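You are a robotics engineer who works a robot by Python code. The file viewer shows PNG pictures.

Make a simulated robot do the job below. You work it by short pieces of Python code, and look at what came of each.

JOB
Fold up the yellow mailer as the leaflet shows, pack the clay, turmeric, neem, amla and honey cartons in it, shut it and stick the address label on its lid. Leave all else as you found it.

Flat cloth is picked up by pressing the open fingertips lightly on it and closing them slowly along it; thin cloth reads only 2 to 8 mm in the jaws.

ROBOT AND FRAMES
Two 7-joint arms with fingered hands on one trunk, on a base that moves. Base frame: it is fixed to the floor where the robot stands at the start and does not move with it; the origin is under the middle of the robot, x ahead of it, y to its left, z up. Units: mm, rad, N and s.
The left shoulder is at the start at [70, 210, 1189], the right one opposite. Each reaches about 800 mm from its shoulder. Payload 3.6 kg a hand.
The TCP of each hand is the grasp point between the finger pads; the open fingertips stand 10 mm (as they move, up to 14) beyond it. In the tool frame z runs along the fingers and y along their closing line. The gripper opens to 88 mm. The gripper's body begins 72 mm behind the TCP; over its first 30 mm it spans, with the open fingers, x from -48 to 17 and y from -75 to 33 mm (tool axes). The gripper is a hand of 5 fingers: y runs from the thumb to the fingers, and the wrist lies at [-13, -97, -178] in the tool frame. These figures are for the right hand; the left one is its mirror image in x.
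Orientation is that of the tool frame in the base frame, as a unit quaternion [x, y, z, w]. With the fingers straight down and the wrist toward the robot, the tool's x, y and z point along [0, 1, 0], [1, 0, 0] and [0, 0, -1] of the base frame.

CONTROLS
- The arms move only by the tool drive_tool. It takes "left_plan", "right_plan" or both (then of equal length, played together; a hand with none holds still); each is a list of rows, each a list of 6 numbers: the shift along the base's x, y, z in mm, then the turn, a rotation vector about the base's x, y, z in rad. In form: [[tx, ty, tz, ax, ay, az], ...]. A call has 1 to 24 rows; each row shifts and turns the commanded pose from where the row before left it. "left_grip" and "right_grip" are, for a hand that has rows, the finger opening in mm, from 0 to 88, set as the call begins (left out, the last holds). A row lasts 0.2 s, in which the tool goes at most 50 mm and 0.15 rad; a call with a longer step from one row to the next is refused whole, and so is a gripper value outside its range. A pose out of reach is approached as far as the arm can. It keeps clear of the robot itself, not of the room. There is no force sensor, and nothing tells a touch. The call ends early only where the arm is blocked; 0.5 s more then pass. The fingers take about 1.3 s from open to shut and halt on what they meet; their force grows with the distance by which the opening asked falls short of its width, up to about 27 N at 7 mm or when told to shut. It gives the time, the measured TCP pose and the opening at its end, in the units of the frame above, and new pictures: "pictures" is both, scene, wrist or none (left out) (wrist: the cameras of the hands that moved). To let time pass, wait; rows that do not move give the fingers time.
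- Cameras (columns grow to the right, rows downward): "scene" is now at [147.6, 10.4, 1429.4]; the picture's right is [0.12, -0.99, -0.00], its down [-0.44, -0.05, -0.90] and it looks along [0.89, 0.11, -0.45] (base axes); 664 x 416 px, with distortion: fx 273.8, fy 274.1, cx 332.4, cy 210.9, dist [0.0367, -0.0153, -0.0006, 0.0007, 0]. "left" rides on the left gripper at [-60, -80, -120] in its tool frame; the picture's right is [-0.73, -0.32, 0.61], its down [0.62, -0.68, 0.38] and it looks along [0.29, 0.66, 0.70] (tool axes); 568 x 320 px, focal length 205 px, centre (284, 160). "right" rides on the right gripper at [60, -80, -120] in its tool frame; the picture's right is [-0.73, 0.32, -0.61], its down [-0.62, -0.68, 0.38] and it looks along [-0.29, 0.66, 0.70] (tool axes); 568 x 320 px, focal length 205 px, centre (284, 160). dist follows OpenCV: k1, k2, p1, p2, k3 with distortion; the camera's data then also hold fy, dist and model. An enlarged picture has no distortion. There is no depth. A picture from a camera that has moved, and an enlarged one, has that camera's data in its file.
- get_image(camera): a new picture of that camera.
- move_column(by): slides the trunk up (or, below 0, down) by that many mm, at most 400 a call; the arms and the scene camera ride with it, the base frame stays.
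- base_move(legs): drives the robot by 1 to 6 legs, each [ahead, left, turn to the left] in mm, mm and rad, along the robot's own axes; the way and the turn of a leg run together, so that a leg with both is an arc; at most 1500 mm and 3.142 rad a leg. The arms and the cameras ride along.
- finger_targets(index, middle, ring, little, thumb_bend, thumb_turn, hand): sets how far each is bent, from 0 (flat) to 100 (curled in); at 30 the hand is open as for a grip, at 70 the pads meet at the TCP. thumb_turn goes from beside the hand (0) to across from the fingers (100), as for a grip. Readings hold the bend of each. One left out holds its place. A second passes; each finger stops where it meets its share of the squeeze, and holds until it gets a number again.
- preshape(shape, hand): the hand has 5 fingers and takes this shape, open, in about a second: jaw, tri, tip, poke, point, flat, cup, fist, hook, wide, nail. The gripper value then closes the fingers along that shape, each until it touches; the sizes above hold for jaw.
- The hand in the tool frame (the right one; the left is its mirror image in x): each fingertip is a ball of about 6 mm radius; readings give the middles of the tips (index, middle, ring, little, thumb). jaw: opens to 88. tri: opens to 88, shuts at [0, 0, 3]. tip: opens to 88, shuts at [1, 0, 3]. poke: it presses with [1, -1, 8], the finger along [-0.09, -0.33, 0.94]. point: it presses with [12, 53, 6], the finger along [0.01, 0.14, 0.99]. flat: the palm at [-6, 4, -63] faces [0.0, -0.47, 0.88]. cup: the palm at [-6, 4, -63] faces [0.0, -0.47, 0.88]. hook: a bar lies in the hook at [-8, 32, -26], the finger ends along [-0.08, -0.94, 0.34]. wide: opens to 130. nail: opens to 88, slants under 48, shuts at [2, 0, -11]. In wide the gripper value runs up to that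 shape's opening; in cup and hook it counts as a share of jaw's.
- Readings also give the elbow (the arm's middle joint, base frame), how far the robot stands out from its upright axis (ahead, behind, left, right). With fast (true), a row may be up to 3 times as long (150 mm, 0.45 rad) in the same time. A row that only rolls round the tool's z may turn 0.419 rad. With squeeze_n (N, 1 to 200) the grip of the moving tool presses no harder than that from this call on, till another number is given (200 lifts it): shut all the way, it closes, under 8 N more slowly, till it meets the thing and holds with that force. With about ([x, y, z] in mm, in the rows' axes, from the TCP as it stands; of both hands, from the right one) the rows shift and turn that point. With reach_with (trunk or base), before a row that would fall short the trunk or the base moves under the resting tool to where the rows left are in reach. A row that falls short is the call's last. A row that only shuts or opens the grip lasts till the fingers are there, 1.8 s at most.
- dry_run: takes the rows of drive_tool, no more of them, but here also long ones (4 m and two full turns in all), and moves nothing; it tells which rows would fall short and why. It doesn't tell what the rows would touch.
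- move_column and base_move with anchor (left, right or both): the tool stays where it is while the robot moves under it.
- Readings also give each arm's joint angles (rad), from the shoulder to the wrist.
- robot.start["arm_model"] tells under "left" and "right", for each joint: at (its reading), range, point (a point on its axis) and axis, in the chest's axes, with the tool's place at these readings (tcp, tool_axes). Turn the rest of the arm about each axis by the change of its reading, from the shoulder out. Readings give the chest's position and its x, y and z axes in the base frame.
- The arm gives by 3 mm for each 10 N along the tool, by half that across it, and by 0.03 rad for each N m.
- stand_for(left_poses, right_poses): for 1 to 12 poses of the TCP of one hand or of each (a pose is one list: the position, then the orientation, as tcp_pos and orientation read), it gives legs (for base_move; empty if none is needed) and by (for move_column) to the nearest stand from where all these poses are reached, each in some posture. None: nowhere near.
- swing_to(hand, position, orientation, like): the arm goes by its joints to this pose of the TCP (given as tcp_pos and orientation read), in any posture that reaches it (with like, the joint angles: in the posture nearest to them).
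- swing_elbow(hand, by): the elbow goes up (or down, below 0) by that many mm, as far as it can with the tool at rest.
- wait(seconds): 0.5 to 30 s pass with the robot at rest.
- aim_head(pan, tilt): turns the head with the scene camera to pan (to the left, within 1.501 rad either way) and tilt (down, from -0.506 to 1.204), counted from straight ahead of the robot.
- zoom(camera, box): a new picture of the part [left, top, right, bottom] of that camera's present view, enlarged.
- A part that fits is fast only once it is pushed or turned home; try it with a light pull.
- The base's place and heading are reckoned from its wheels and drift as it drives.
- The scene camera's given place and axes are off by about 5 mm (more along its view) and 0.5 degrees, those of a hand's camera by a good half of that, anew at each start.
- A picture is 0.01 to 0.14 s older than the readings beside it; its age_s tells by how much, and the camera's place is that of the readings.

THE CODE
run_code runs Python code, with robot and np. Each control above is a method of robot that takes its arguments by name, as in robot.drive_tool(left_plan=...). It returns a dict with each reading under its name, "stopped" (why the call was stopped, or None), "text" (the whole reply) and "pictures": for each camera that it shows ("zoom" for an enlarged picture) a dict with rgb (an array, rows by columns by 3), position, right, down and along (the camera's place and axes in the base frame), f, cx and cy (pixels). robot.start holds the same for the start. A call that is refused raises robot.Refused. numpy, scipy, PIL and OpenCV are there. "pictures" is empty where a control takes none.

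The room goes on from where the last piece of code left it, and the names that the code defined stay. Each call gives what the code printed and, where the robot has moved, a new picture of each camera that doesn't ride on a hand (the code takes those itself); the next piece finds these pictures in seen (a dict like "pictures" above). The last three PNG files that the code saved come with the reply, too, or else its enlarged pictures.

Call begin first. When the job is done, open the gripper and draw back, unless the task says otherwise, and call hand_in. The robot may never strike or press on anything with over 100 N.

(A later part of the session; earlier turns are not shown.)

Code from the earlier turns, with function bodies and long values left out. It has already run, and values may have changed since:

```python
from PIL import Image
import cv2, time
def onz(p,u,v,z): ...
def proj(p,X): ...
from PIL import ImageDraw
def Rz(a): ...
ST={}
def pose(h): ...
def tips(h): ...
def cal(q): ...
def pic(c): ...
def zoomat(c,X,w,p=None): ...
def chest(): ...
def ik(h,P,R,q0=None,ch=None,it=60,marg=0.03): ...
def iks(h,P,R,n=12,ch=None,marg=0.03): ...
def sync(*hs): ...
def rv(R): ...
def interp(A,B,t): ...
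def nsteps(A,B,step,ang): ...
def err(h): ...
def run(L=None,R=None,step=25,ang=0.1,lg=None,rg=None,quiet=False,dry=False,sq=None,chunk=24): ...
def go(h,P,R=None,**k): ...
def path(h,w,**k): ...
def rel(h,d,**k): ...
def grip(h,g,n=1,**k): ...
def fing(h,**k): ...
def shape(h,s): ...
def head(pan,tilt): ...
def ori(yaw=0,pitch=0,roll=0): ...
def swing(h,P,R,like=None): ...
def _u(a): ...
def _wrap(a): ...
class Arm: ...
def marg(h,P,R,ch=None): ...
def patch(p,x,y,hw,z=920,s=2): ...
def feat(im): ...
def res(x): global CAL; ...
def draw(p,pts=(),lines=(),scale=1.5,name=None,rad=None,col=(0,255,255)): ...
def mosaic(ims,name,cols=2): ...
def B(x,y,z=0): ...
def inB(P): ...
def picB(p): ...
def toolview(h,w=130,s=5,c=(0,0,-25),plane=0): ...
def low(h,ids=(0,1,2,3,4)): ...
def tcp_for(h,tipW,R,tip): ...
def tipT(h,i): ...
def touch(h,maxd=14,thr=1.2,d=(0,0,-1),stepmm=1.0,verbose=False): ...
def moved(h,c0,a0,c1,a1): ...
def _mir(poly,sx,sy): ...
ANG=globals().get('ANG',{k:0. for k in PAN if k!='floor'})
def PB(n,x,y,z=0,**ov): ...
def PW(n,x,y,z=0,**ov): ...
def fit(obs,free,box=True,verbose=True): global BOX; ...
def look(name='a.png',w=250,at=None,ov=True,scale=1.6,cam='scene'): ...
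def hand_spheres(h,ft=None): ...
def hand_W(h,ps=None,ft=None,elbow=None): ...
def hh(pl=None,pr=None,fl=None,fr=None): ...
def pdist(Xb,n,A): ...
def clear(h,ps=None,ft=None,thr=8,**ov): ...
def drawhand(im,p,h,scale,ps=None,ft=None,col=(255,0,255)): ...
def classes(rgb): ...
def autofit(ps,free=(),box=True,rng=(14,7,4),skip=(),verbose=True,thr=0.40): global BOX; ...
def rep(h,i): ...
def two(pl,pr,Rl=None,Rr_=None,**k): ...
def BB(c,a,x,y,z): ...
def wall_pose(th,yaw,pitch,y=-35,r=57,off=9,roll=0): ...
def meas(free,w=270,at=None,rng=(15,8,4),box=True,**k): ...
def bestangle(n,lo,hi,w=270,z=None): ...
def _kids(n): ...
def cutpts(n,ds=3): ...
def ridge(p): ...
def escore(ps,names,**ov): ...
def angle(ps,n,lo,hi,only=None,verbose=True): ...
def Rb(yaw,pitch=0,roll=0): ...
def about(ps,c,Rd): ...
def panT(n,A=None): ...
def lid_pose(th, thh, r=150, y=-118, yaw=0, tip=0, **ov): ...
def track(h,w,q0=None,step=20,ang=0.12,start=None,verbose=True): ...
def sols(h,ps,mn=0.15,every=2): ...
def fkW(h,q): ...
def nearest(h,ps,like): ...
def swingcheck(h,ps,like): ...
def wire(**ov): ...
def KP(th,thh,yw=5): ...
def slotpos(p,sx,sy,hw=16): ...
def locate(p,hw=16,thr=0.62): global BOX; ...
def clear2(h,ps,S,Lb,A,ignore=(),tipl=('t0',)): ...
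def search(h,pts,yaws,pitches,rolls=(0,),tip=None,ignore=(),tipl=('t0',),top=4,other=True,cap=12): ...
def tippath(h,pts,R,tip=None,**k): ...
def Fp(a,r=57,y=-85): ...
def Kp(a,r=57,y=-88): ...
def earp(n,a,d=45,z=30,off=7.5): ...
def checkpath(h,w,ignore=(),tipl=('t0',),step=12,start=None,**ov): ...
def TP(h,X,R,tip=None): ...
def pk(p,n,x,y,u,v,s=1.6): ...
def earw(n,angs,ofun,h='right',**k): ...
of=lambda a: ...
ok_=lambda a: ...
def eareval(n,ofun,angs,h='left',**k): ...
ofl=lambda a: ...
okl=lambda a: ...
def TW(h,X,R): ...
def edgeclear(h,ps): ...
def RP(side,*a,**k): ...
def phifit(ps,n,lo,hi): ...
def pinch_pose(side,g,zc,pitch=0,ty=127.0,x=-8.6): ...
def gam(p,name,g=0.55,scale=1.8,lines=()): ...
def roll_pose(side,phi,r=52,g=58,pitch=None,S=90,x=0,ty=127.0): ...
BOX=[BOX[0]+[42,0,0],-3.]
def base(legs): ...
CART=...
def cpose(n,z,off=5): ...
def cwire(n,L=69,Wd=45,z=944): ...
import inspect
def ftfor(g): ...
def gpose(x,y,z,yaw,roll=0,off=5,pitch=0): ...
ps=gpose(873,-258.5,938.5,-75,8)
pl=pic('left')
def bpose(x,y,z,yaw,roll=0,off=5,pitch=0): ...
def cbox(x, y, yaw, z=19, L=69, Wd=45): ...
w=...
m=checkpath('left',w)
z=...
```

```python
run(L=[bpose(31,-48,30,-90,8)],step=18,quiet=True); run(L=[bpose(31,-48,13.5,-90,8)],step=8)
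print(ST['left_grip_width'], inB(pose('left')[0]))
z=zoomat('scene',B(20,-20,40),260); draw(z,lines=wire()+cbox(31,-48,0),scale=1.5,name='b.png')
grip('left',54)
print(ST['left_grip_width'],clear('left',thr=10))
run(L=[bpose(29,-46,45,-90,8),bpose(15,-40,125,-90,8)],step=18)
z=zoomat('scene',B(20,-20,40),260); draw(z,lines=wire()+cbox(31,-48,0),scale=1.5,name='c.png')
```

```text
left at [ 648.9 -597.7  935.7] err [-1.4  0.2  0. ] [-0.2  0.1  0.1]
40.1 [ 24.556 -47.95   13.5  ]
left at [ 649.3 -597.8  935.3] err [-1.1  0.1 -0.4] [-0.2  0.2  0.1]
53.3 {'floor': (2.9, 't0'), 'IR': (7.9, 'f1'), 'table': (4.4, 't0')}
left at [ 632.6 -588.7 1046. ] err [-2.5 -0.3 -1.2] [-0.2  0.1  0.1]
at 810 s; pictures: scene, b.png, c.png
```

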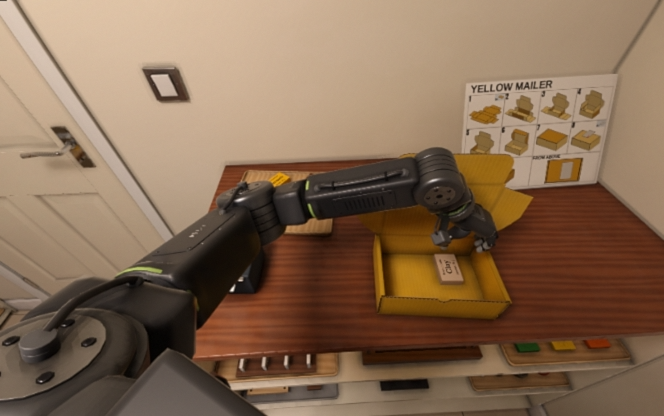

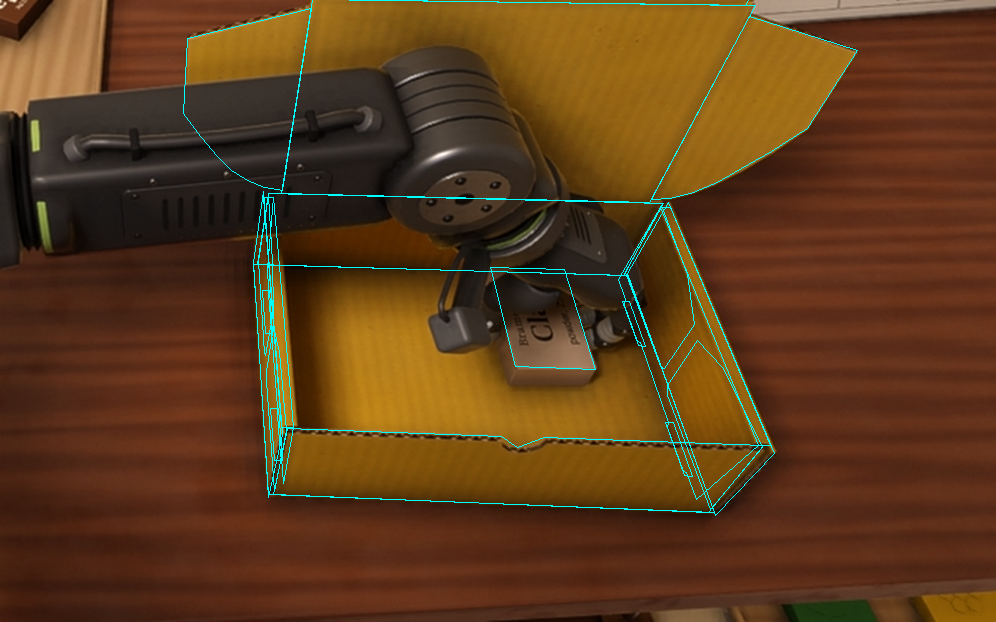

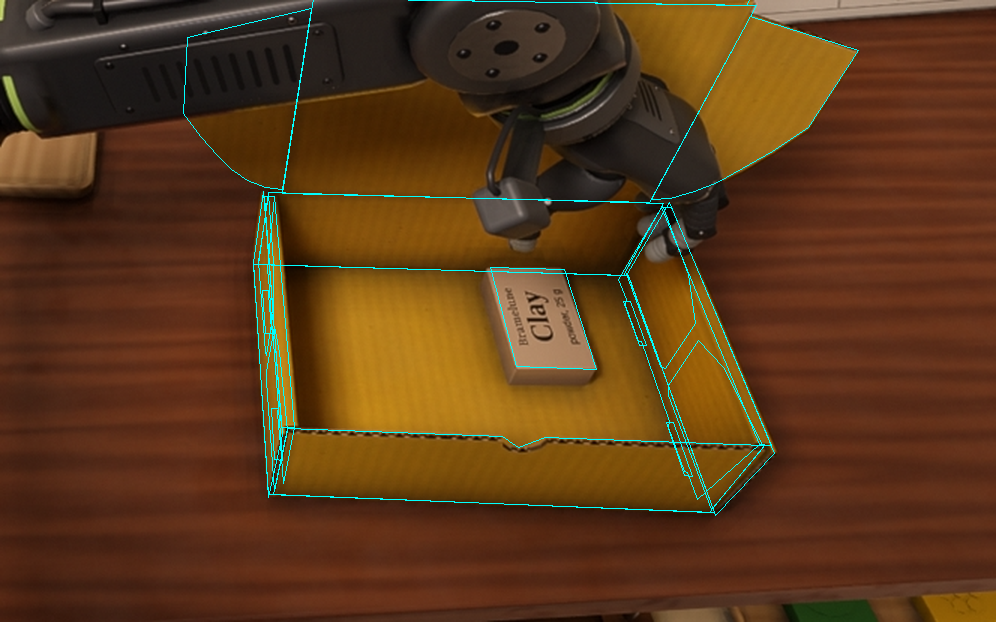

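```python
w=[bpose(0,120,125,-90,8),gpose(680,-270,1050,-80,8),gpose(850,-220,1050,-55,8),gpose(989,-175,995,-38.5,8)]
track('left',w); m=checkpath('left',w)
if m>8:
    run(L=w,step=30,lg=84)
    pl=pic('left')
    draw(pl,pts=tips('left'),lines=cwire('amla')+cwire('turmeric')+cwire('neem'),scale=2,name='a.png')
    z=zoomat('scene',np.array([989,-175,960.]),160); draw(z,pts=tips('left'),lines=cwire('turmeric'),scale=1.5,name='b.png')
    print(ST['left_joint angles'])
for yw in (0,-10,-20):
  for ro in (0,8):
    ps=bpose(12,2,14,yw,ro); print(yw,ro,round(marg('left',*ps),2),round(marg('left',*bpose(5,2,110,yw,ro)),2),clear('left',ps,ft=ftfor(76),thr=12))
```

```text
[ 635. -428. 1047.] marg 0.26 jump 0.07 [ 1.03  0.96 -1.12  2.17  1.2  -1.08 -0.03]
   [ 675. -271. 1050.] marg 0.20 jump 0.64 [ 0.21  1.53 -0.38  2.31  1.36 -0.82 -0.12]
   [ 846. -223. 1050.] marg 0.25 jump 0.16 [ 0.47  1.18 -0.35  1.76  1.21 -1.12 -0.15]
   [ 986. -179.  995.] marg 0.30 jump 0.14 [ 0.83  0.84 -0.42  0.97  0.98 -1.06 -0.4 ]
    ((31.4, 'lid', 't3'), 275, 0.34)
    ((28.1, 'DL', 't3'), 372, 0.2)
    ((68.8, 'DL', 'f1'), 522, 0.23)
    ((63.9, 'table', 't0'), 636, 0.64)
left at [ 985.3 -178.2  994.1] err [-0.6  0.7 -0.9] [-0.2 -0.  -0.1]
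[1.021, 0.998, -0.939, 0.99, 1.292, -0.876, -0.297]
0 0 0.22 0.24 {'floor': (5.0, 't1'), 'K': (5.6, 'f1'), 'table': (6.5, 't1')}
0 8 0.19 0.21 {'floor': (5.2, 't0'), 'K': (5.6, 'f1'), 'table': (6.7, 't0')}
-10 0 0.25 0.28 {'floor': (5.0, 't1'), 'K': (5.7, 'f1'), 'table': (6.5, 't1')}
-10 8 0.23 0.24 {'floor': (5.2, 't0'), 'K': (6.6, 'f1'), 'table': (6.7, 't0')}
-20 0 0.31 0.34 {'floor': (5.0, 't1'), 'K': (6.7, 'f2'), 'table': (6.5, 't1')}
-20 8 0.27 0.27 {'floor': (5.2, 't0'), 'K': (7.5, 'f2'), 'table': (6.7, 't0')}
at 816 s; pictures: scene, a.png, b.png
```

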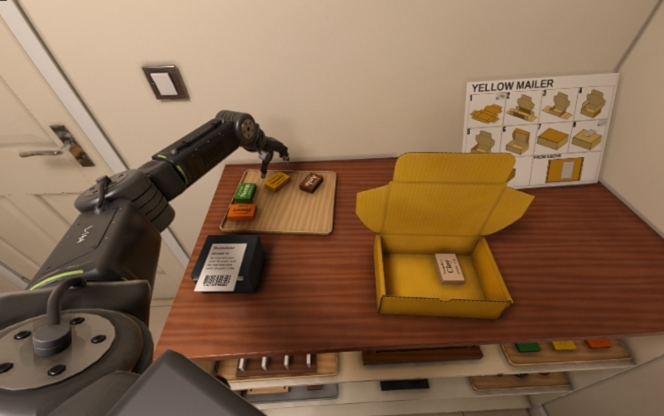

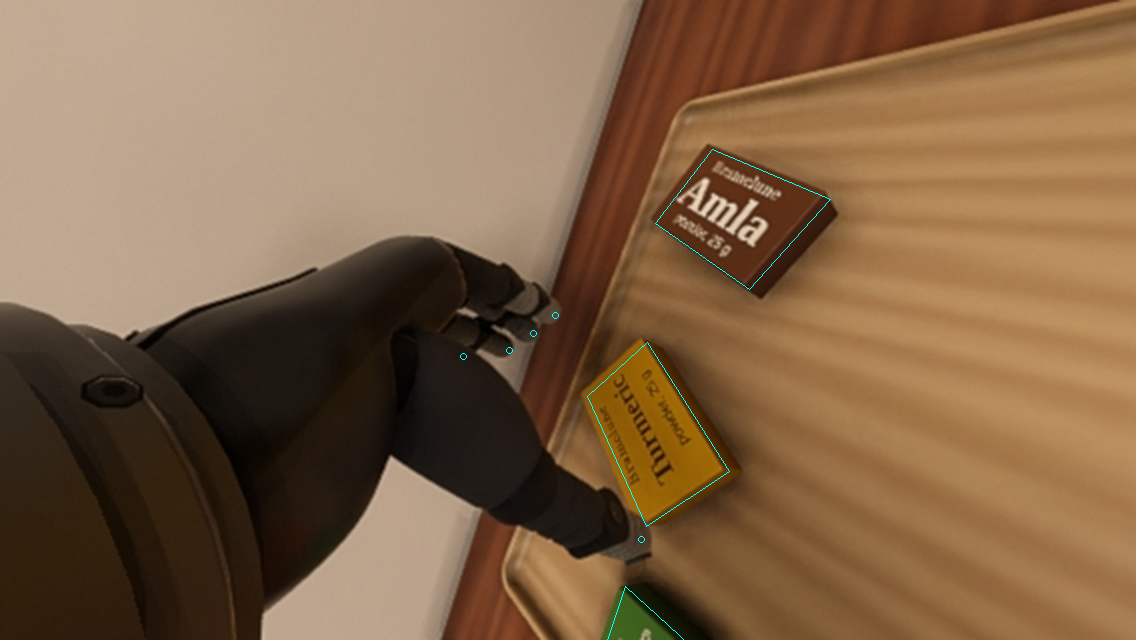

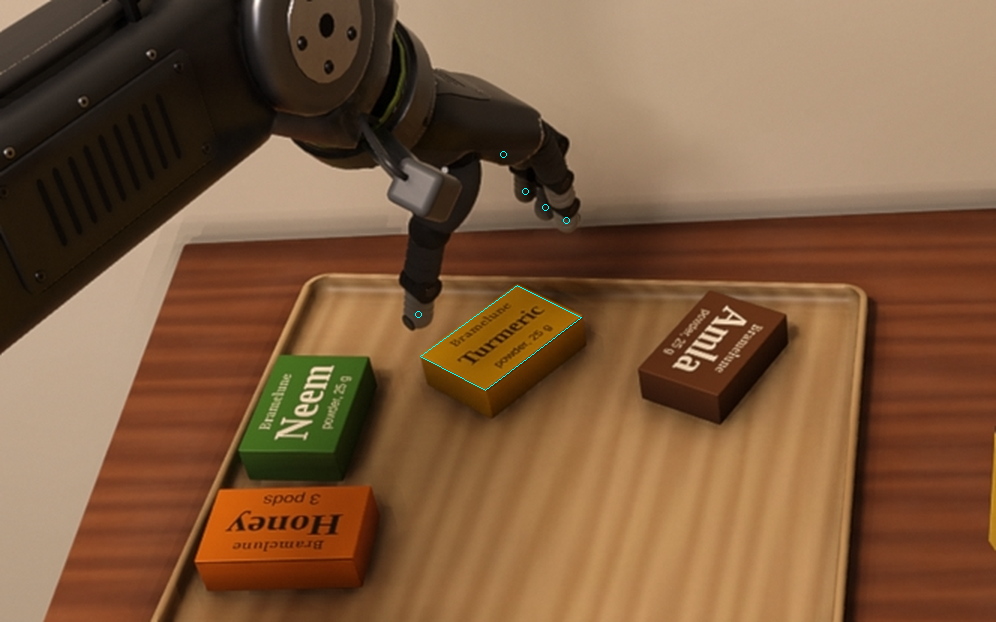

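```python
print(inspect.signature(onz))
for uv in [(480,278),(600,282),(480,286),(600,290)]:
    print(onz(z,uv[0]/1.5,uv[1]/1.5,934).round())
print((tips('left')+[0,0,-56]).round(1))
```

```text
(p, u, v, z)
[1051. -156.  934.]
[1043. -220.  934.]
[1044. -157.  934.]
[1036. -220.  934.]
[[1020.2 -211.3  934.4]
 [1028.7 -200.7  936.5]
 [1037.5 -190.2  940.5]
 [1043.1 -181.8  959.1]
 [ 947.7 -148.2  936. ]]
at 816 s; pictures: none, as the robot has not moved
```

```python
def pick(n,roll=8,z=939.0,off=5,g=82,yaw=None,xy=None):
    (x,y),a=CART[n]
    if yaw is not None: a=yaw
    if xy is not None: x,y=xy
    ps=gpose(x,y,z,a,roll,off)
    run(L=[(ps[0]+[0,0,25],ps[1])],lg=g,step=20,quiet=True)
    e=err('left')[0]; e[2]=0
    run(L=[(ps[0]-0.7*e,ps[1])],step=10)
    grip('left',0,sq=8); print('width',ST['left_grip_width'],[tipT('left',i).round(0) for i in range(5)])
    z0=pose('left')[0][2]
    rel('left',[0,0,40],step=12)
    draw(pic('left'),pts=tips('left'),scale=2,name='a.png')
    zz=zoomat('scene',np.array([x,y,970.]),160); draw(zz,pts=tips('left'),lines=[np.array(cwire(n)[0])+[0,0,40]],scale=1.5,name='b.png')
    return z0-925
hz=pick('turmeric',off=6); print(hz)
w=[gpose(950,-200,1050,-38.5,8),gpose(680,-270,1050,-45,8),bpose(-5,130,125,-40,8),bpose(0,10,120,-15,8),bpose(8,4,105,0,8),bpose(12,4,14,0,8)]
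track('left',w); m=checkpath('left',w)
```

```text
left at [ 985.3 -178.1  936.3] err [-1.   1.  -2.7] [-0.2 -0.  -0.1]
left at [ 985.4 -178.5  936.6] err [-1.   0.5 -2.4] [-0.2 -0.  -0.1]
width 73.0 [array([-5., 43.,  4.]), array([ 9., 36.,  3.]), array([22., 36.,  0.]), array([ 36.,  38., -10.]), array([ -0., -46.,   2.])]
left at [ 985.9 -178.9  978. ] err [-0.5  0.2 -1. ] [-0.2 -0.  -0.1]
11.600000000000023
   [ 947. -204. 1050.] marg 0.34 jump 0.08 [ 0.94  1.07 -0.75  1.31  1.12 -1.08 -0.07]
   [ 676. -274. 1050.] marg 0.05 jump 0.11 [ 0.36  1.34 -0.48  2.46  0.82 -1.27  0.73]
   [ 632. -421. 1047.] marg 0.03 jump 0.29 [ 1.58  0.83 -1.77  2.32  0.78 -1.37  1.31]
   [ 628. -542. 1042.] marg 0.00 jump 0.13 [ 1.99  0.11 -2.2   1.83  1.23 -1.22  1.93]
   [ 637. -549. 1027.] marg 0.21 jump 0.10 [ 2.02 -0.05 -2.32  1.67  1.45 -1.2   2.08]
   [ 641. -550.  936.] marg 0.17 jump 0.05 [ 1.78 -0.09 -2.39  1.54  1.27 -1.17  2.17]
    ((55.3, 'table', 't0'), 679, 0.67)
    ((72.0, 'DL', 'f0'), 482, 0.05)
    ((21.0, 'DL', 'f2'), 333, 0.05)
    ((24.4, 'lid', 'f1'), 201, 0.23)
    ((14.3, 'lid', 'f1'), 196, 0.2)
    ((2.1, 'floor', 't0'), 192, 0.19)
at 820 s; pictures: scene, a.png, b.png
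```

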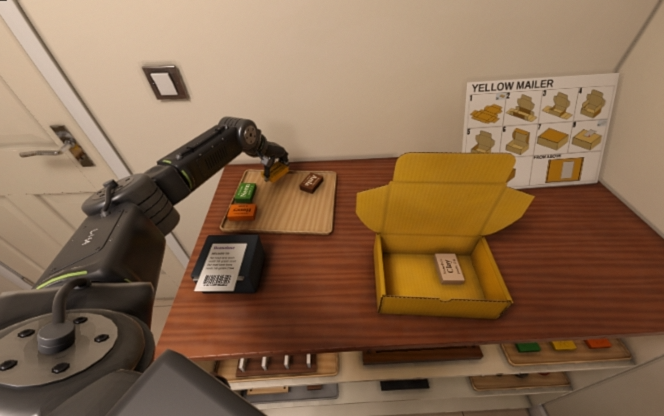

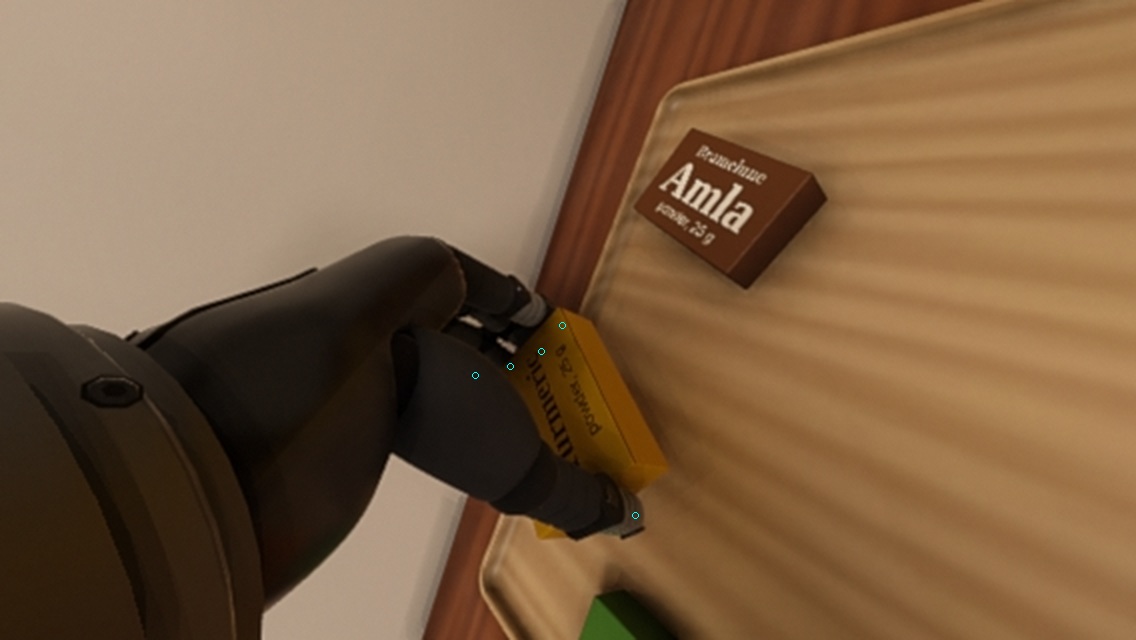

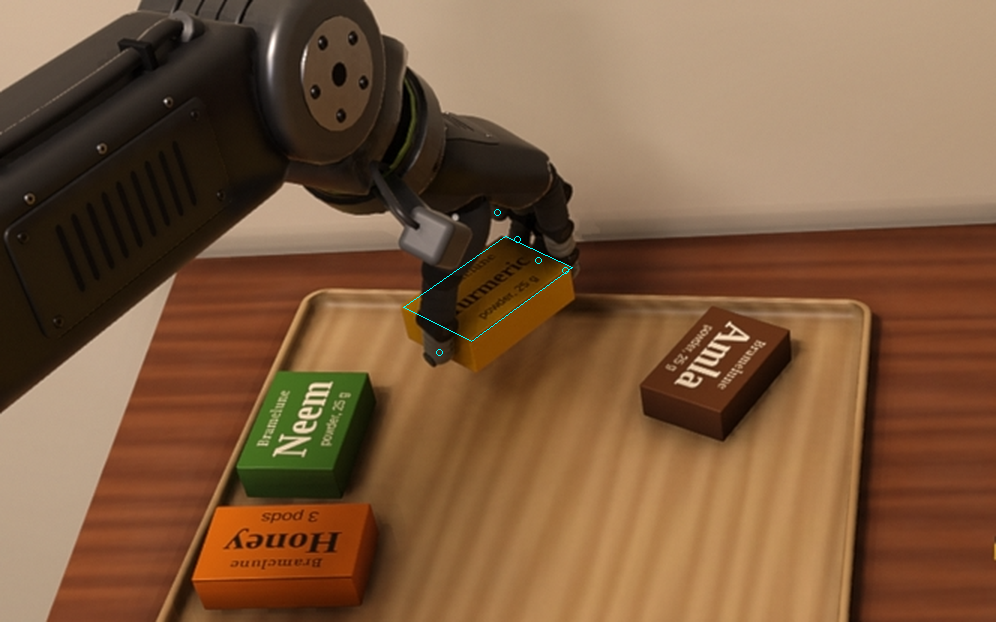

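```python
w=[gpose(950,-200,1050,-45,8),gpose(800,-250,1050,-75,8),gpose(680,-280,1050,-85,8),bpose(0,130,125,-85,8),bpose(0,-20,115,-70,8),bpose(0,-20,110,-35,8),bpose(5,-5,105,0,8),bpose(10,4,100,0,8)]
o=track('left',w); m=checkpath('left',w)
if m>8 and min(x[0] for x in o)>0.08:
    run(L=w,step=30)
    z=zoomat('scene',B(20,-20,60),330); draw(z,pts=tips('left'),lines=wire()+cbox(10,4,0,107),scale=1.5,name='b.png')
    draw(pic('left'),pts=tips('left'),lines=wire()+cbox(31,-48,0),scale=2,name='a.png')
    print(ST['left_joint angles'])
```

```text
[ 946. -204. 1050.] marg 0.36 jump 0.07 [ 0.96  1.08 -0.78  1.27  1.24 -1.05 -0.23]
   [ 795. -251. 1050.] marg 0.38 jump 0.09 [ 0.62  1.32 -0.61  1.86  1.5  -1.   -0.42]
   [ 675. -280. 1050.] marg 0.24 jump 0.11 [ 0.21  1.4  -0.3   2.28  1.4  -0.96 -0.25]
   [ 636. -418. 1047.] marg 0.14 jump 0.12 [ 0.77  0.88 -0.8   2.21  1.09 -1.27 -0.01]
   [ 622. -569. 1037.] marg 0.17 jump 0.13 [ 1.41  0.49 -1.57  1.87  0.9  -1.1   0.69]
   [ 624. -571. 1032.] marg 0.11 jump 0.16 [ 1.68  0.27 -1.9   1.81  0.92 -1.3   1.51]
   [ 633. -558. 1027.] marg 0.04 jump 0.11 [ 1.89  0.02 -2.16  1.64  1.32 -1.37  2.04]
   [ 639. -550. 1022.] marg 0.11 jump 0.07 [ 1.93  0.01 -2.23  1.66  1.35 -1.3   2.06]
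    ((55.3, 'table', 't0'), 689, 0.65)
    ((99,), 607, 0.64)
    ((57.9, 'DL', 'f1'), 501, 0.24)
    ((25.8, 'DL', 't3'), 369, 0.23)
    ((32.9, 'lid', 't3'), 261, 0.32)
    ((25.3, 'lid', 't3'), 196, 0.35)
    ((17.3, 'lid', 'f1'), 185, 0.21)
    ((12.2, 'lid', 'f1'), 197, 0.2)
at 820 s; pictures: none, as the robot has not moved
```

```python
run(L=w[:5],step=30); print(ST['left_joint angles'])
try: print(run(L=w[5:]+[bpose(12,4,14,0,8)],dry=True))
except Exception as e: print(e)
track('left',w[5:]+[bpose(12,4,14,0,8)])
```

```text
left at [ 620.1 -568.5 1036.3] err [-2.1  0.3 -0.9] [-0.1  0.2 -0.2]
[1.237, 0.48, -1.37, 1.885, 0.84, -1.22, 0.585]
every row is in reach
left fingertips at the last pose, as now bent (base frame): [[820.0, -315.0, 930.0], [812.0, -303.0, 934.0], [809.0, -289.0, 937.0], [808.0, -278.0, 951.0], [738.0, -329.0, 932.0]]
{'stopped': None, 'text': 'every row is in reach\nleft fingertips at the last pose, as now bent (base frame): [[820.0, -315.0, 930.0], [812.0, -303.0, 934.0], [809.0, -289.0, 937.0], [808.0, -278.0, 951.0], [738.0, -329.0, 932.0]]', 'every row is in reach': '', 'left fingertips at the last pose, as now bent (base frame)': [[820.0, -315.0, 930.0], [812.0, -303.0, 934.0], [809.0, -289.0, 937.0], [808.0, -278.0, 951.0], [738.0, -329.0, 932.0]], 'pictures': {}}
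   [ 624. -571. 1032.] marg 0.03 jump 0.16 [ 1.58  0.3  -1.78  1.81  0.85 -1.38  1.43]
   [ 633. -558. 1027.] marg 0.00 jump 0.14 [ 1.89  0.02 -2.17  1.63  1.32 -1.37  2.04]
   [ 639. -550. 1022.] marg 0.12 jump 0.07 [ 1.93  0.01 -2.24  1.65  1.35 -1.3   2.06]
   [ 641. -550.  936.] marg 0.17 jump 0.06 [ 1.78 -0.09 -2.39  1.54  1.27 -1.17  2.16]
at 827 s; pictures: scene
```

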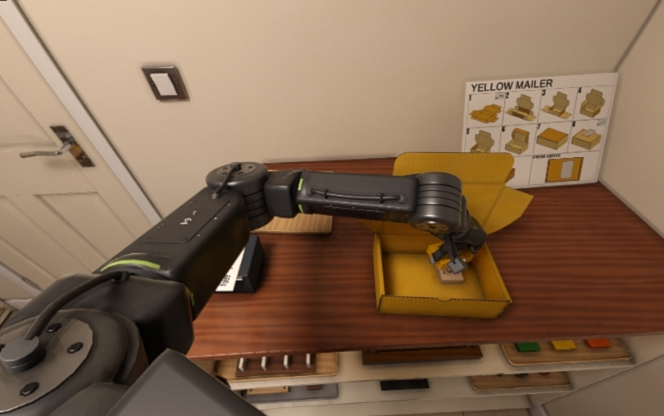

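```python
run(L=w[5:],step=20,ang=0.07); print(ST['left_joint angles'])
z=zoomat('scene',B(20,-20,60),330); draw(z,pts=tips('left'),lines=wire()+cbox(10,4,0,107),scale=1.5,name='b.png')
draw(pic('left'),pts=tips('left'),lines=wire()+cbox(31,-48,0)+cbox(10,4,0,107),scale=2,name='a.png')
print([tipT('left',i).round(0) for i in range(5)])
```

```text
left at [ 637.5 -548.5 1020. ] err [-1.2  1.1 -2.2] [-0.1 -0.2  0. ]
[1.881, 0.058, -2.169, 1.681, 1.281, -1.374, 2.068]
[array([-3., 41.,  5.]), array([11., 37.,  3.]), array([23., 38.,  0.]), array([ 36.,  37., -11.]), array([ -0., -41.,   3.])]
at 831 s; pictures: scene, b.png, a.png
```

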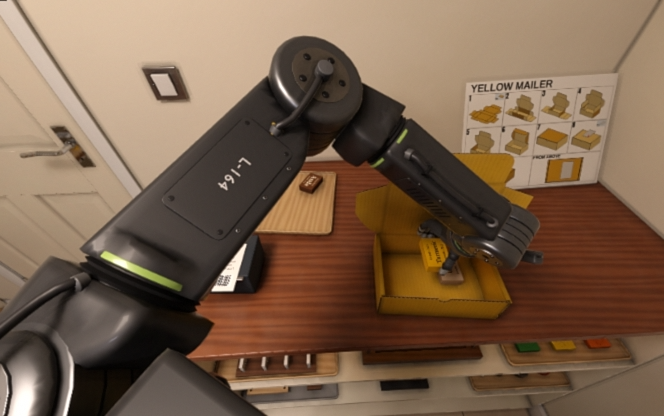

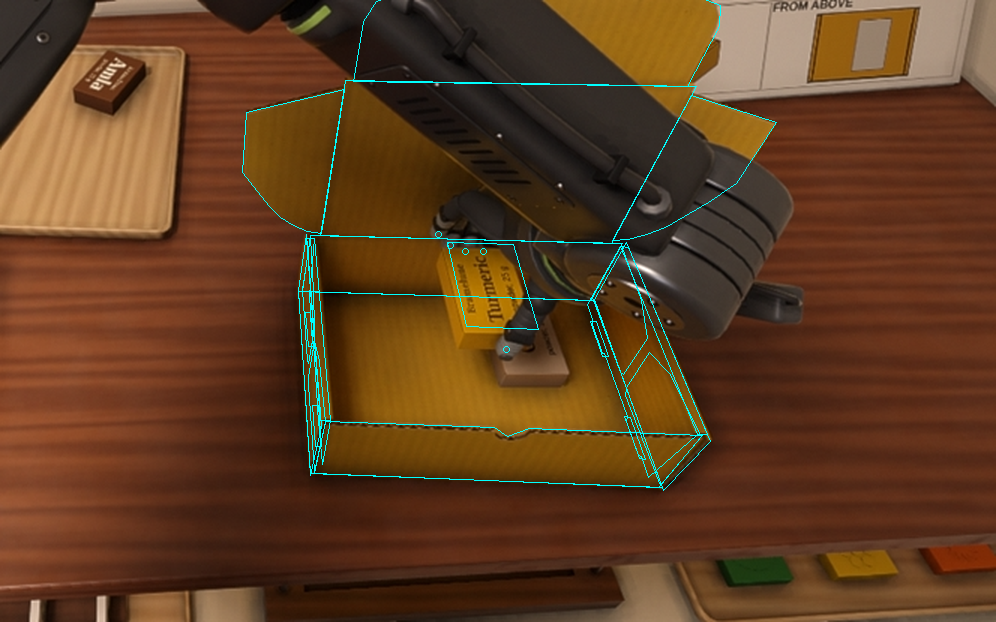

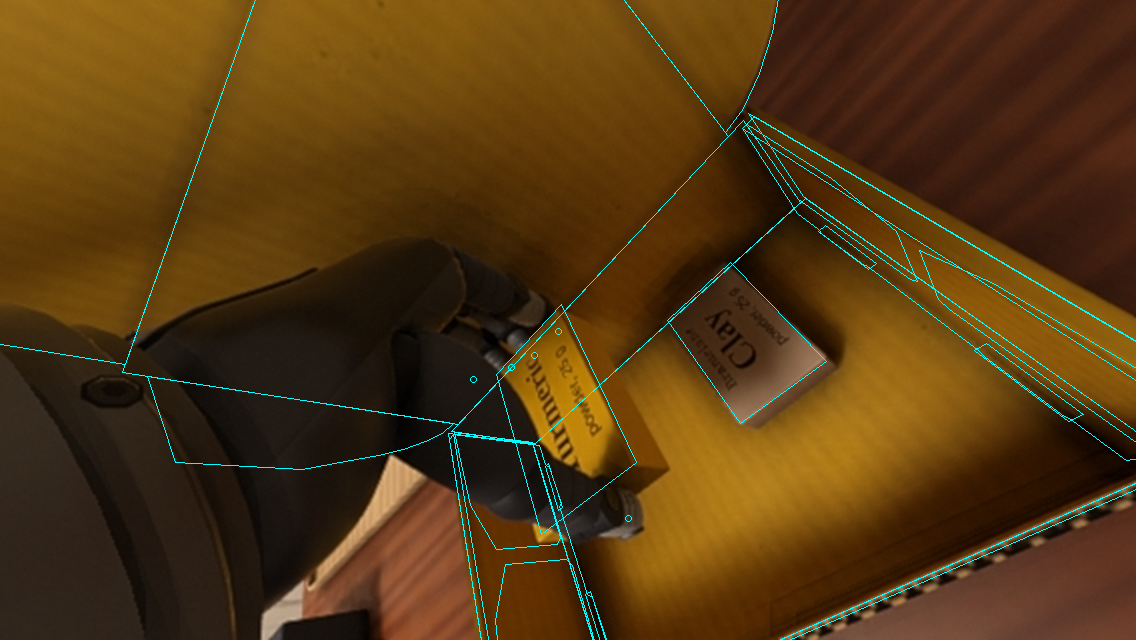

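```python
run(L=[bpose(12,2,30,0,8)],step=18,quiet=True); run(L=[bpose(12,2,14,0,8)],step=8)
print(inB(pose('left')[0]),clear('left',thr=10))
run(L=[bpose(12,-25,14,0,8)],step=7); 
dz=inB(pose('left')[0])[2]-11.6
run(L=[bpose(12,-24,14-dz,0,8)],step=7); print(inB(pose('left')[0]))
grip('left',77)
print(ST['left_grip_width'],clear('left',thr=10))
run(L=[bpose(11,-24,40,0,8),bpose(0,-22,110,0,8)],step=15)
draw(pic('left'),pts=tips('left'),lines=wire()+cbox(31,-66,0)+cbox(12,-21,0),scale=2,name='a.png')
z=zoomat('scene',B(20,-20,40),260); draw(z,lines=wire()+cbox(31,-66,0)+cbox(12,-21,0),scale=1.5,name='c.png')
```

```text
left at [ 640.1 -552.3  935.7] err [-0.4 -0.6 -0.5] [ 0.  -0.2  0. ]
[11.645 -3.586 13.5  ] {'floor': (1.9, 't0'), 'K': (8.3, 'f1'), 'table': (3.4, 't0')}
left at [ 637.2 -580.1  934.8] err [-0.8 -1.5 -1.4] [ 0.  -0.2  0. ]
left at [ 636.6 -578.1  935.4] err [-1.5 -0.5  0.2] [-0.1 -0.3 -0.1]
[ 10.537 -29.608  13.2  ]
left at [ 637.8 -576.8  933.5] err [-0.3  0.8 -1.7] [ 0.  -0.2  0. ]
74.4 {'floor': (1.3, 't0'), 'K': (7.6, 'f1'), 'table': (2.8, 't0')}
left at [ 626.2 -574.5 1030.1] err [-0.2 -0.  -2.1] [ 0.  -0.2  0. ]
at 838 s; pictures: scene, a.png, c.png
```

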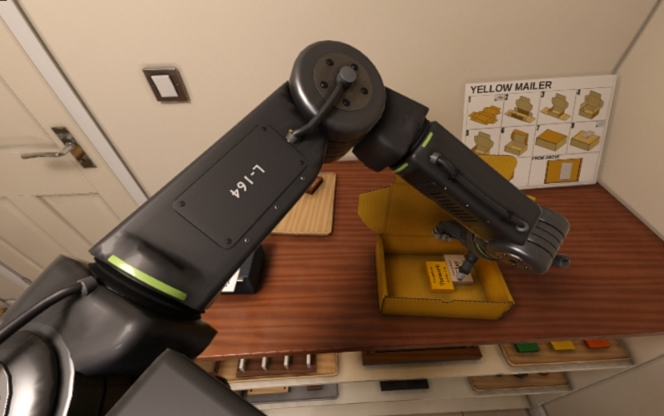

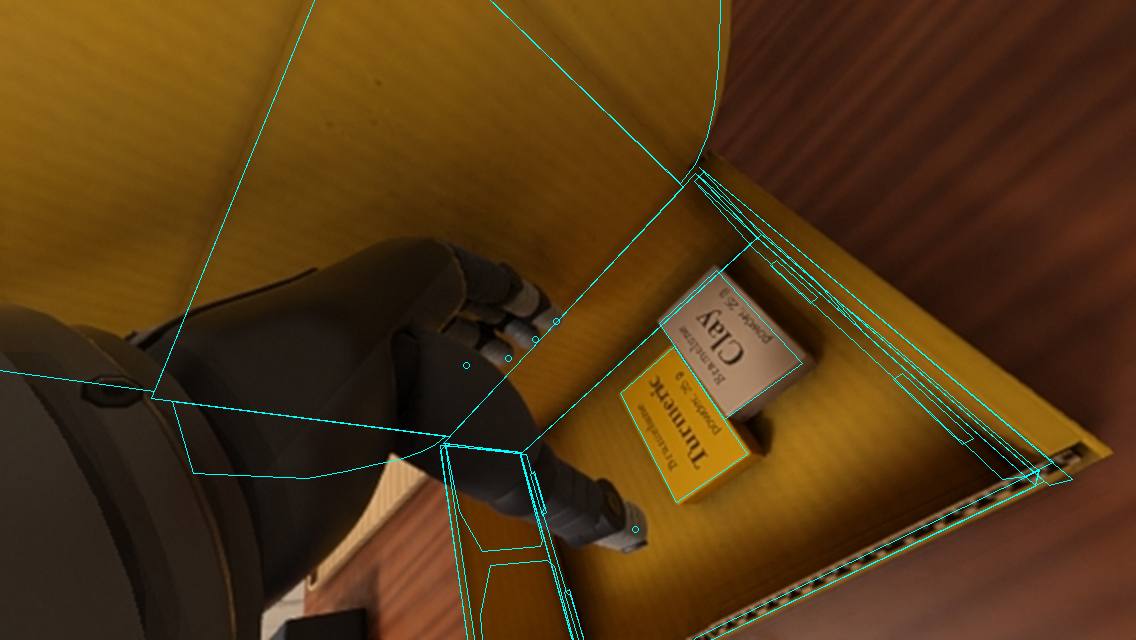

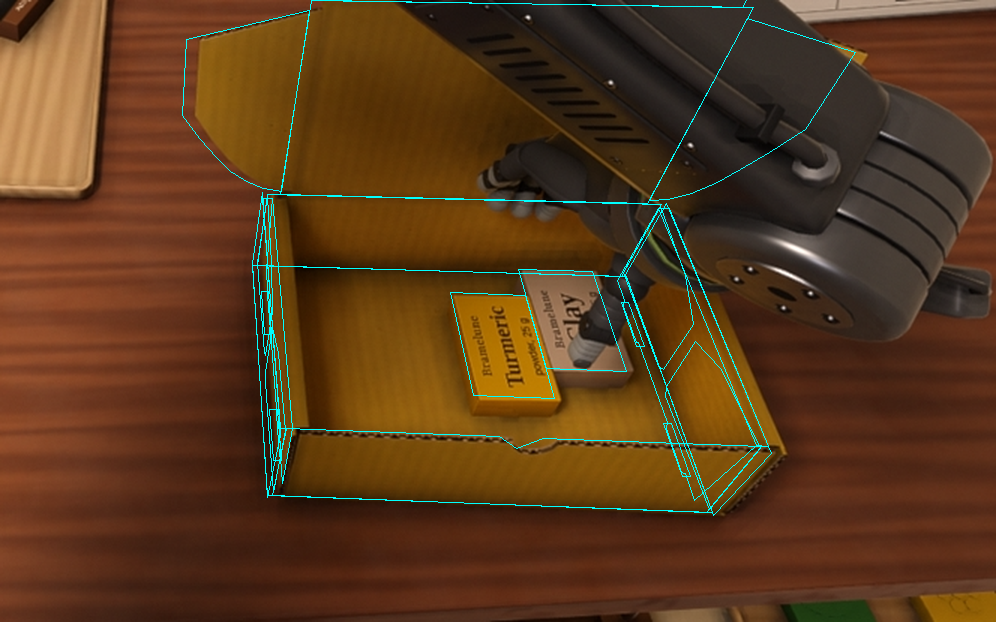

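```python
w=[bpose(0,-22,112,-35,8),bpose(0,-20,118,-70,8),bpose(0,130,125,-85,8),gpose(680,-280,1050,-85,8),gpose(800,-200,1050,-60,8),gpose(900,-110,1040,-20,8),gpose(945,-85,995,-4,8)]
o=track('left',w); m=checkpath('left',w)
if m>8:
    run(L=w,step=30,ang=0.08,lg=84); print(ST['left_joint angles'])
    z=zoomat('scene',B(30,0,90),400); print(autofit(z,['K'],rng=(25,12,6,4),skip=('FL','FR','KR','KL'))); print(BOX,ANG['K'])
    draw(z,lines=wire(),scale=1.5,name='c.png')
    draw(pic('left'),pts=tips('left'),lines=cwire('amla')+cwire('honey')+cwire('neem'),scale=2,name='a.png')
    z2=zoomat('scene',np.array([930,-90,960.]),160); draw(z2,pts=tips('left'),lines=cwire('neem')+cwire('honey'),scale=1.5,name='b.png')
```

```text
[ 624. -573. 1034.] marg 0.18 jump 0.15 [ 2.01  0.08 -2.28  1.81  1.11 -0.96  1.73]
   [ 622. -569. 1040.] marg 0.27 jump 0.11 [ 2.01  0.27 -2.29  1.87  1.01 -0.57  1.17]
   [ 636. -418. 1047.] marg 0.29 jump 0.15 [ 1.97  0.93 -2.24  2.21  1.17 -0.56  0.38]
   [ 675. -280. 1050.] marg 0.23 jump 0.22 [ 1.83  1.51 -2.02  2.27  1.45 -0.75 -0.23]
   [ 796. -202. 1050.] marg 0.03 jump 1.39 [ 2.32  1.52 -2.51  1.94  1.46 -0.73 -0.12]
   [ 898. -115. 1040.] marg 0.01 jump 0.10 [ 1.96  1.42 -2.21  1.61  1.16 -0.79  0.55]
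   [945. -90. 995.] marg 0.48 jump 0.14 [ 1.55  1.27 -1.9   1.33  1.07 -0.78  0.79]
    ((19.7, 'lid', 'f1'), 175, 0.23)
    ((20.9, 'lid', 't3'), 204, 0.37)
    ((31.5, 'lid', 't3'), 275, 0.31)
    ((23.5, 'DL', 't3'), 378, 0.23)
    ((60.3, 'DL', 'f1'), 511, 0.27)
    ((99,), 634, 0.58)
    ((64.6, 'table', 't4'), 698, 0.58)
left at [943.4 -87.7 993.1] err [-1.2  2.2 -1.9] [ 0.2 -0.1  0. ]
[1.686, 1.26, -2.094, 1.347, 1.08, -0.745, 0.843]
BOX [ 628.5 -554.2  922.2] -5.48 {'K': 88.8} n 275 med 0.36
None
[array([ 628.533, -554.168,  922.2  ]), np.float64(-5.4843901997266675)] 88.78226710925456
at 849 s; pictures: scene, c.png, a.png, b.png
```

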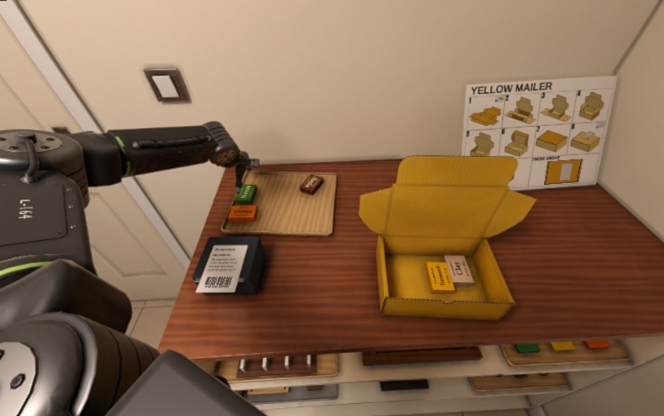

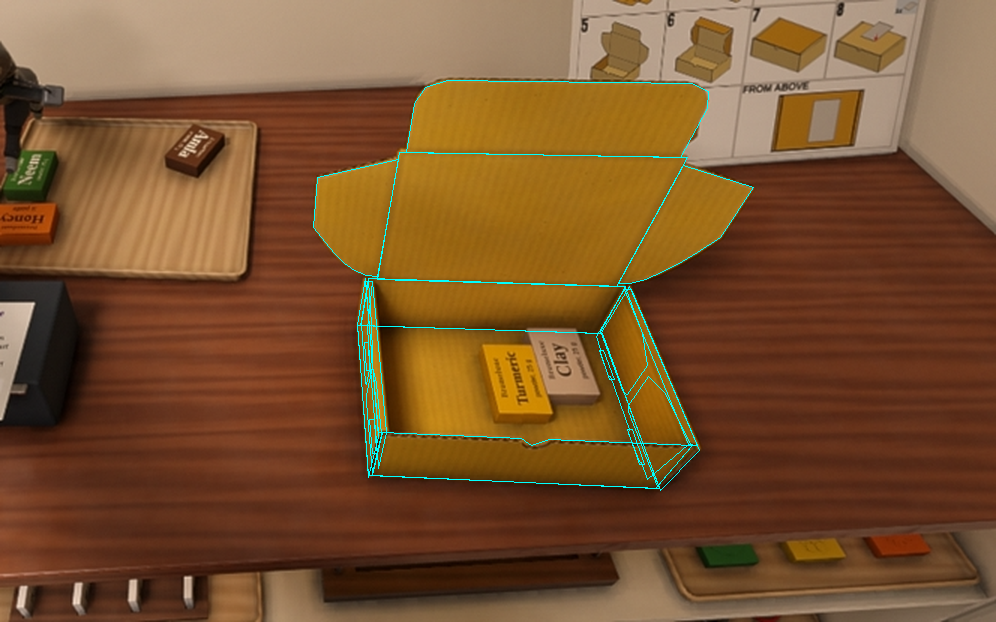

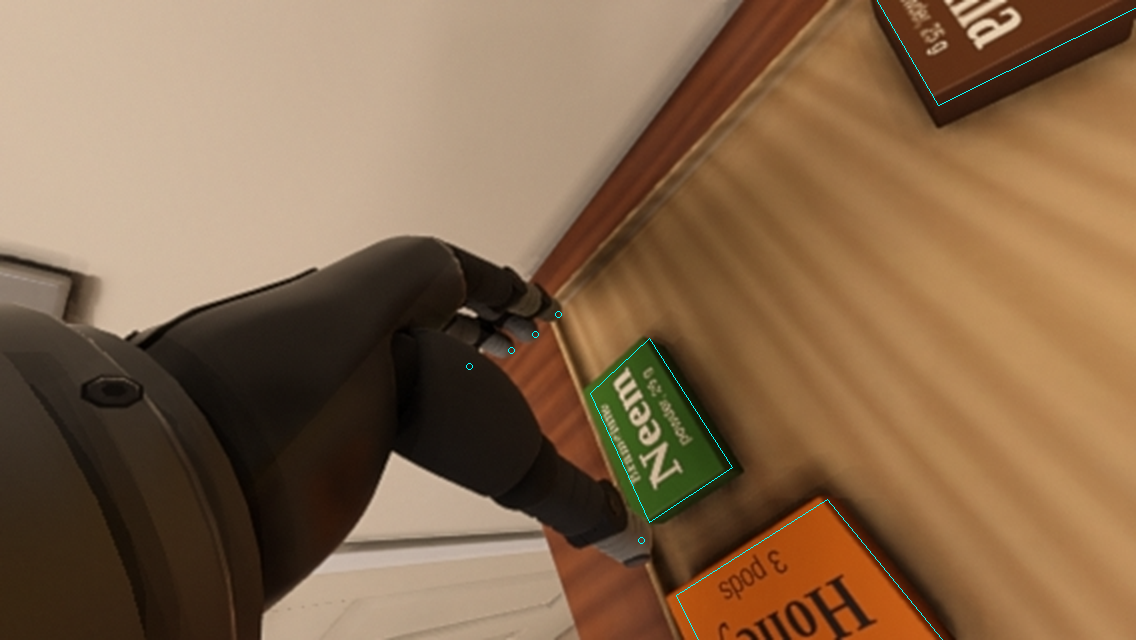

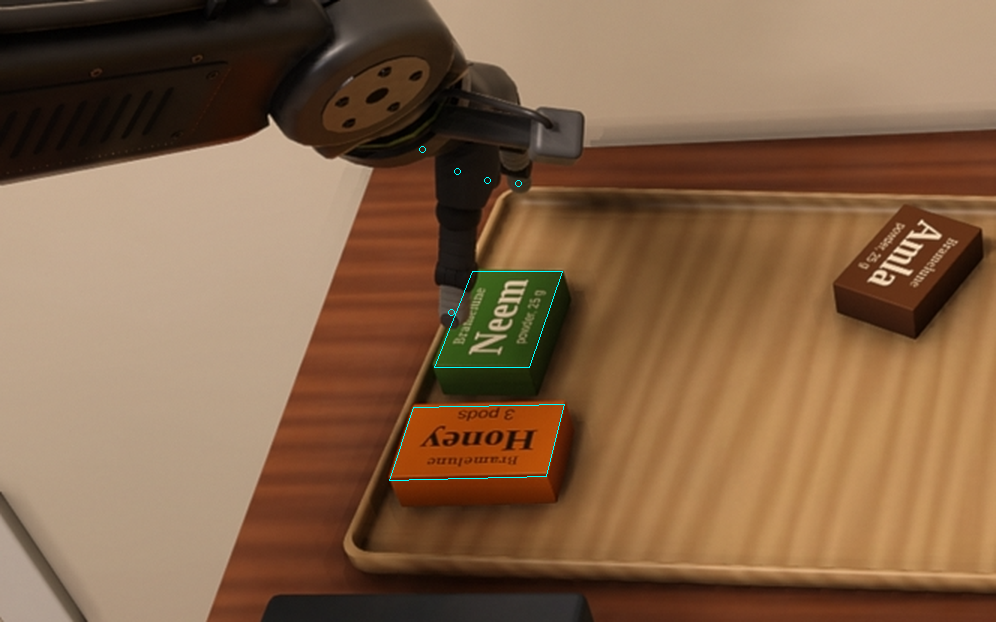

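```python
hz=pick('neem',off=5,g=81,z=940,xy=(945.5,-85)); print(hz)
print(clear('left',bpose(-47,-28,17,-90,4),thr=14),clear('left',bpose(-47,-28,17,-90,8),thr=14),clear('left',bpose(-28,-42,14,-90,8),thr=14))
```

```text
left at [944.1 -90.6 938.5] err [-0.9 -0.5 -1.5] [ 0.4  0.1 -0.1]
left at [944.2 -90.8 938.6] err [-0.9 -0.8 -1.4] [ 0.2 -0.1  0. ]
width 73.3 [array([-5., 46.,  4.]), array([ 9., 35.,  3.]), array([22., 37.,  1.]), array([ 36.,  38., -11.]), array([  0., -46.,   2.])]
left at [942.9 -90.  978.7] err [-2.2  0.1 -1.3] [ 0.2 -0.1  0. ]
13.600000000000023
{'floor': (6.8, 't0'), 'F': (2.0, 'f0'), 'table': (8.3, 't0')} {'floor': (6.6, 't0'), 'F': (-1.9, 'f0'), 'table': (8.1, 't0')} {'floor': (3.6, 't0'), 'F': (13.0, 'palm'), 'IR': (11.8, 'f1'), 'table': (5.1, 't0')}
at 854 s; pictures: scene, a.png, b.png
```

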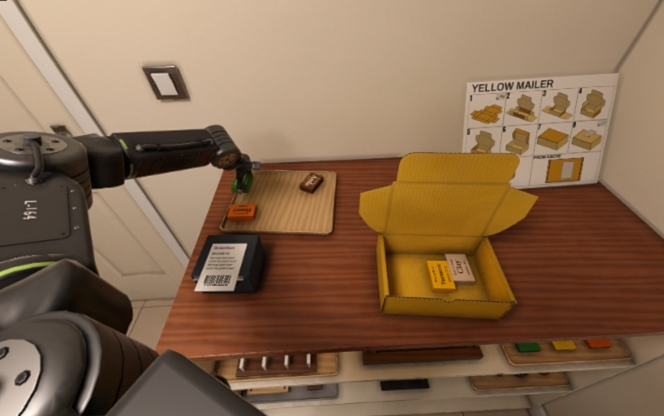

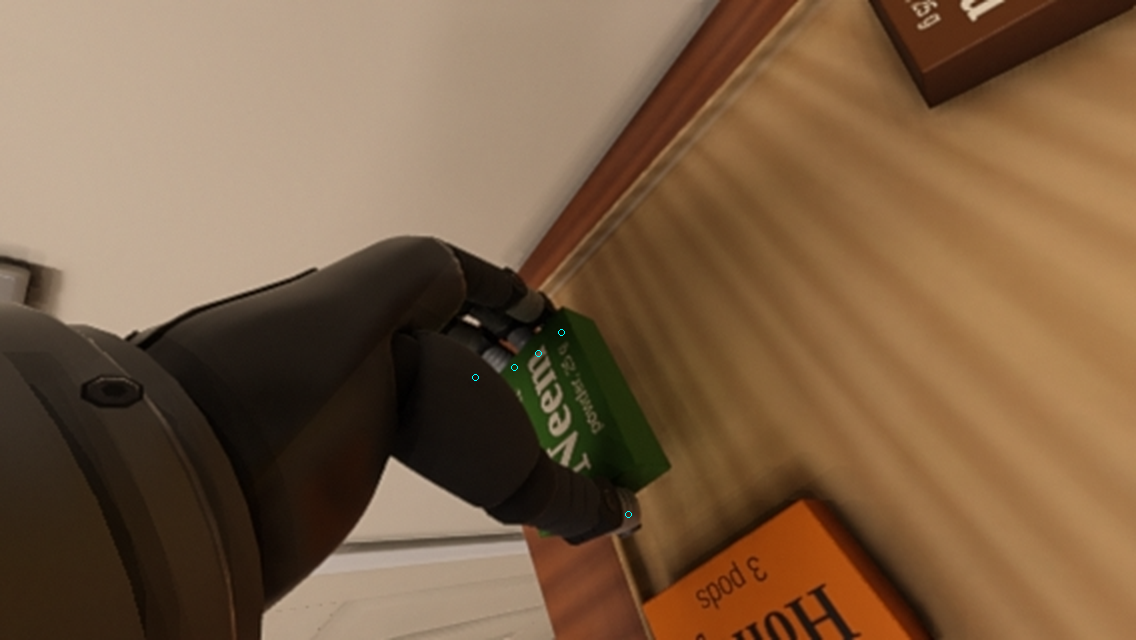

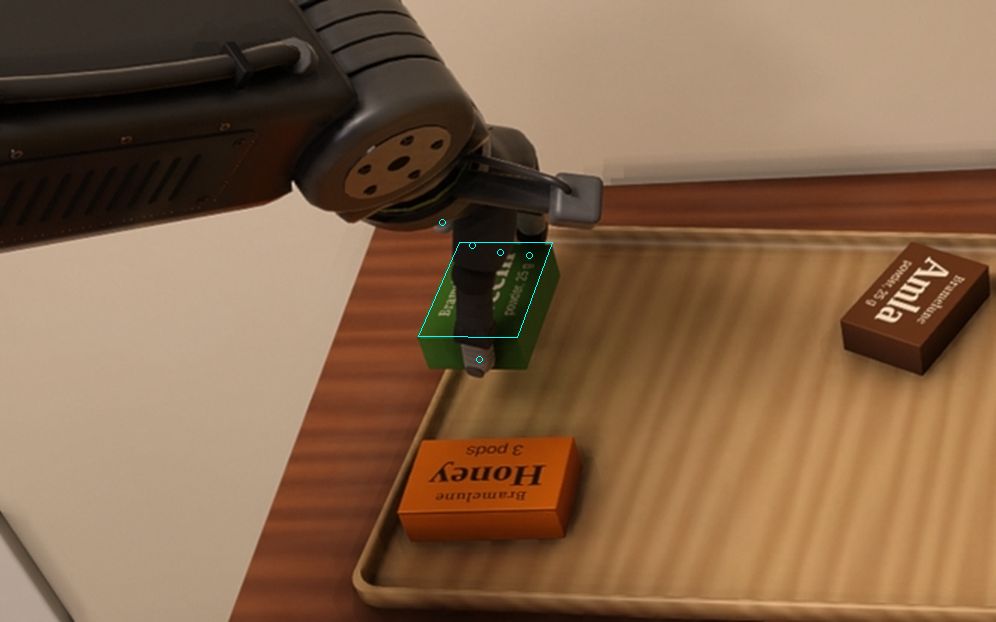

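```python
def rectB(p,z,s=3,name='r.png',lines=(),xr=(-100,100),yr=(-135,135),g=1.0):
    H=int((xr[1]-xr[0])*s);W=int((yr[1]-yr[0])*s)
    jj,ii=np.meshgrid(np.arange(W),np.arange(H))
    Xb=np.c_[(xr[1]-ii/s).ravel(),(yr[1]-jj/s).ravel(),np.full(H*W,z)]
    X=Xb@Rz(BOX[1]).T+BOX[0]
    uv=proj(p,X)
    im=cv2.remap(p['rgb'],uv[:,0].reshape(H,W).astype('f4'),uv[:,1].reshape(H,W).astype('f4'),cv2.INTER_CUBIC)
    im=(255*(im/255.)**g).astype('u1')
    im=Image.fromarray(im);d=ImageDraw.Draw(im,'RGBA')
    for gx in range(int(np.ceil(xr[0]/20))*20,int(xr[1])+1,20):
        d.line([(0,(xr[1]-gx)*s),(W,(xr[1]-gx)*s)],fill=(0,255,255,60));d.text((2,(xr[1]-gx)*s),str(gx),fill=(255,255,255,255))
    for gy in range(int(np.ceil(yr[0]/20))*20,int(yr[1])+1,20):
        d.line([((yr[1]-gy)*s,0),((yr[1]-gy)*s,H)],fill=(0,255,255,60));d.text(((yr[1]-gy)*s+2,2),str(gy),fill=(255,255,255,255))
    for L in lines:
        d.line([((yr[1]-q[1])*s,(xr[1]-q[0])*s) for q in L],fill=(255,0,255,200))
    if name: im.save(name)
    return im
INT=[[(-75.5,-110),(-75.5,110),(75.5,110),(75.5,-110),(-75.5,-110)]]
z=zoomat('scene',B(0,0,20),220); rectB(z,19,lines=INT)
w=[gpose(930,-110,1045,-15,8),gpose(800,-220,1050,-65,8),gpose(680,-285,1050,-85,8),bpose(-15,130,125,-88,8),bpose(-46,-20,105,-90,2)]
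o=track('left',w); m=checkpath('left',w)
if m>8:
    run(L=w,step=30,ang=0.08); print(ST['left_joint angles'],[tipT('left',i).round(0) for i in range(5)])
    z=zoomat('scene',B(0,-10,60),260); draw(z,pts=tips('left'),lines=wire()+cbox(-46,-20,90,110.4),scale=1.5,name='b.png')
    draw(pic('left'),pts=tips('left'),lines=wire()+cbox(12,-15.5,0),scale=2,name='a.png')
```

```text
[ 929. -115. 1045.] marg 0.29 jump 0.10 [ 2.    1.31 -2.27  1.48  1.22 -0.78  0.61]
   [ 795. -222. 1050.] marg 0.20 jump 0.22 [ 1.84  1.48 -2.01  1.93  1.51 -0.75 -0.2 ]
   [ 675. -285. 1050.] marg 0.24 jump 0.18 [ 0.97  1.49 -1.12  2.28  1.42 -0.83 -0.2 ]
   [ 621. -423. 1047.] marg 0.22 jump 0.11 [ 1.23  1.   -1.36  2.23  1.17 -0.99  0.12]
   [ 576. -569. 1027.] marg 0.31 jump 0.07 [ 1.21  0.48 -1.36  1.86  1.11 -1.07  0.21]
    ((59.7, 'table', 't0'), 708, 0.54)
    ((99,), 623, 0.55)
    ((62.7, 'DL', 'f1'), 497, 0.24)
    ((34.0, 'DL', 't3'), 354, 0.22)
    ((29.5, 'F', 't0'), 230, 0.3)
left at [ 573.4 -567.9 1026.1] err [-2.5  1.3 -1.1] [ 0.2 -0.1 -0.2]
[1.634, 0.473, -1.878, 1.878, 1.237, -0.691, 0.429] [array([-5., 40.,  5.]), array([10., 36.,  4.]), array([23., 36.,  2.]), array([ 34.,  36., -10.]), array([  0., -42.,   3.])]
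at 862 s; pictures: scene, r.png, b.png, a.png
```

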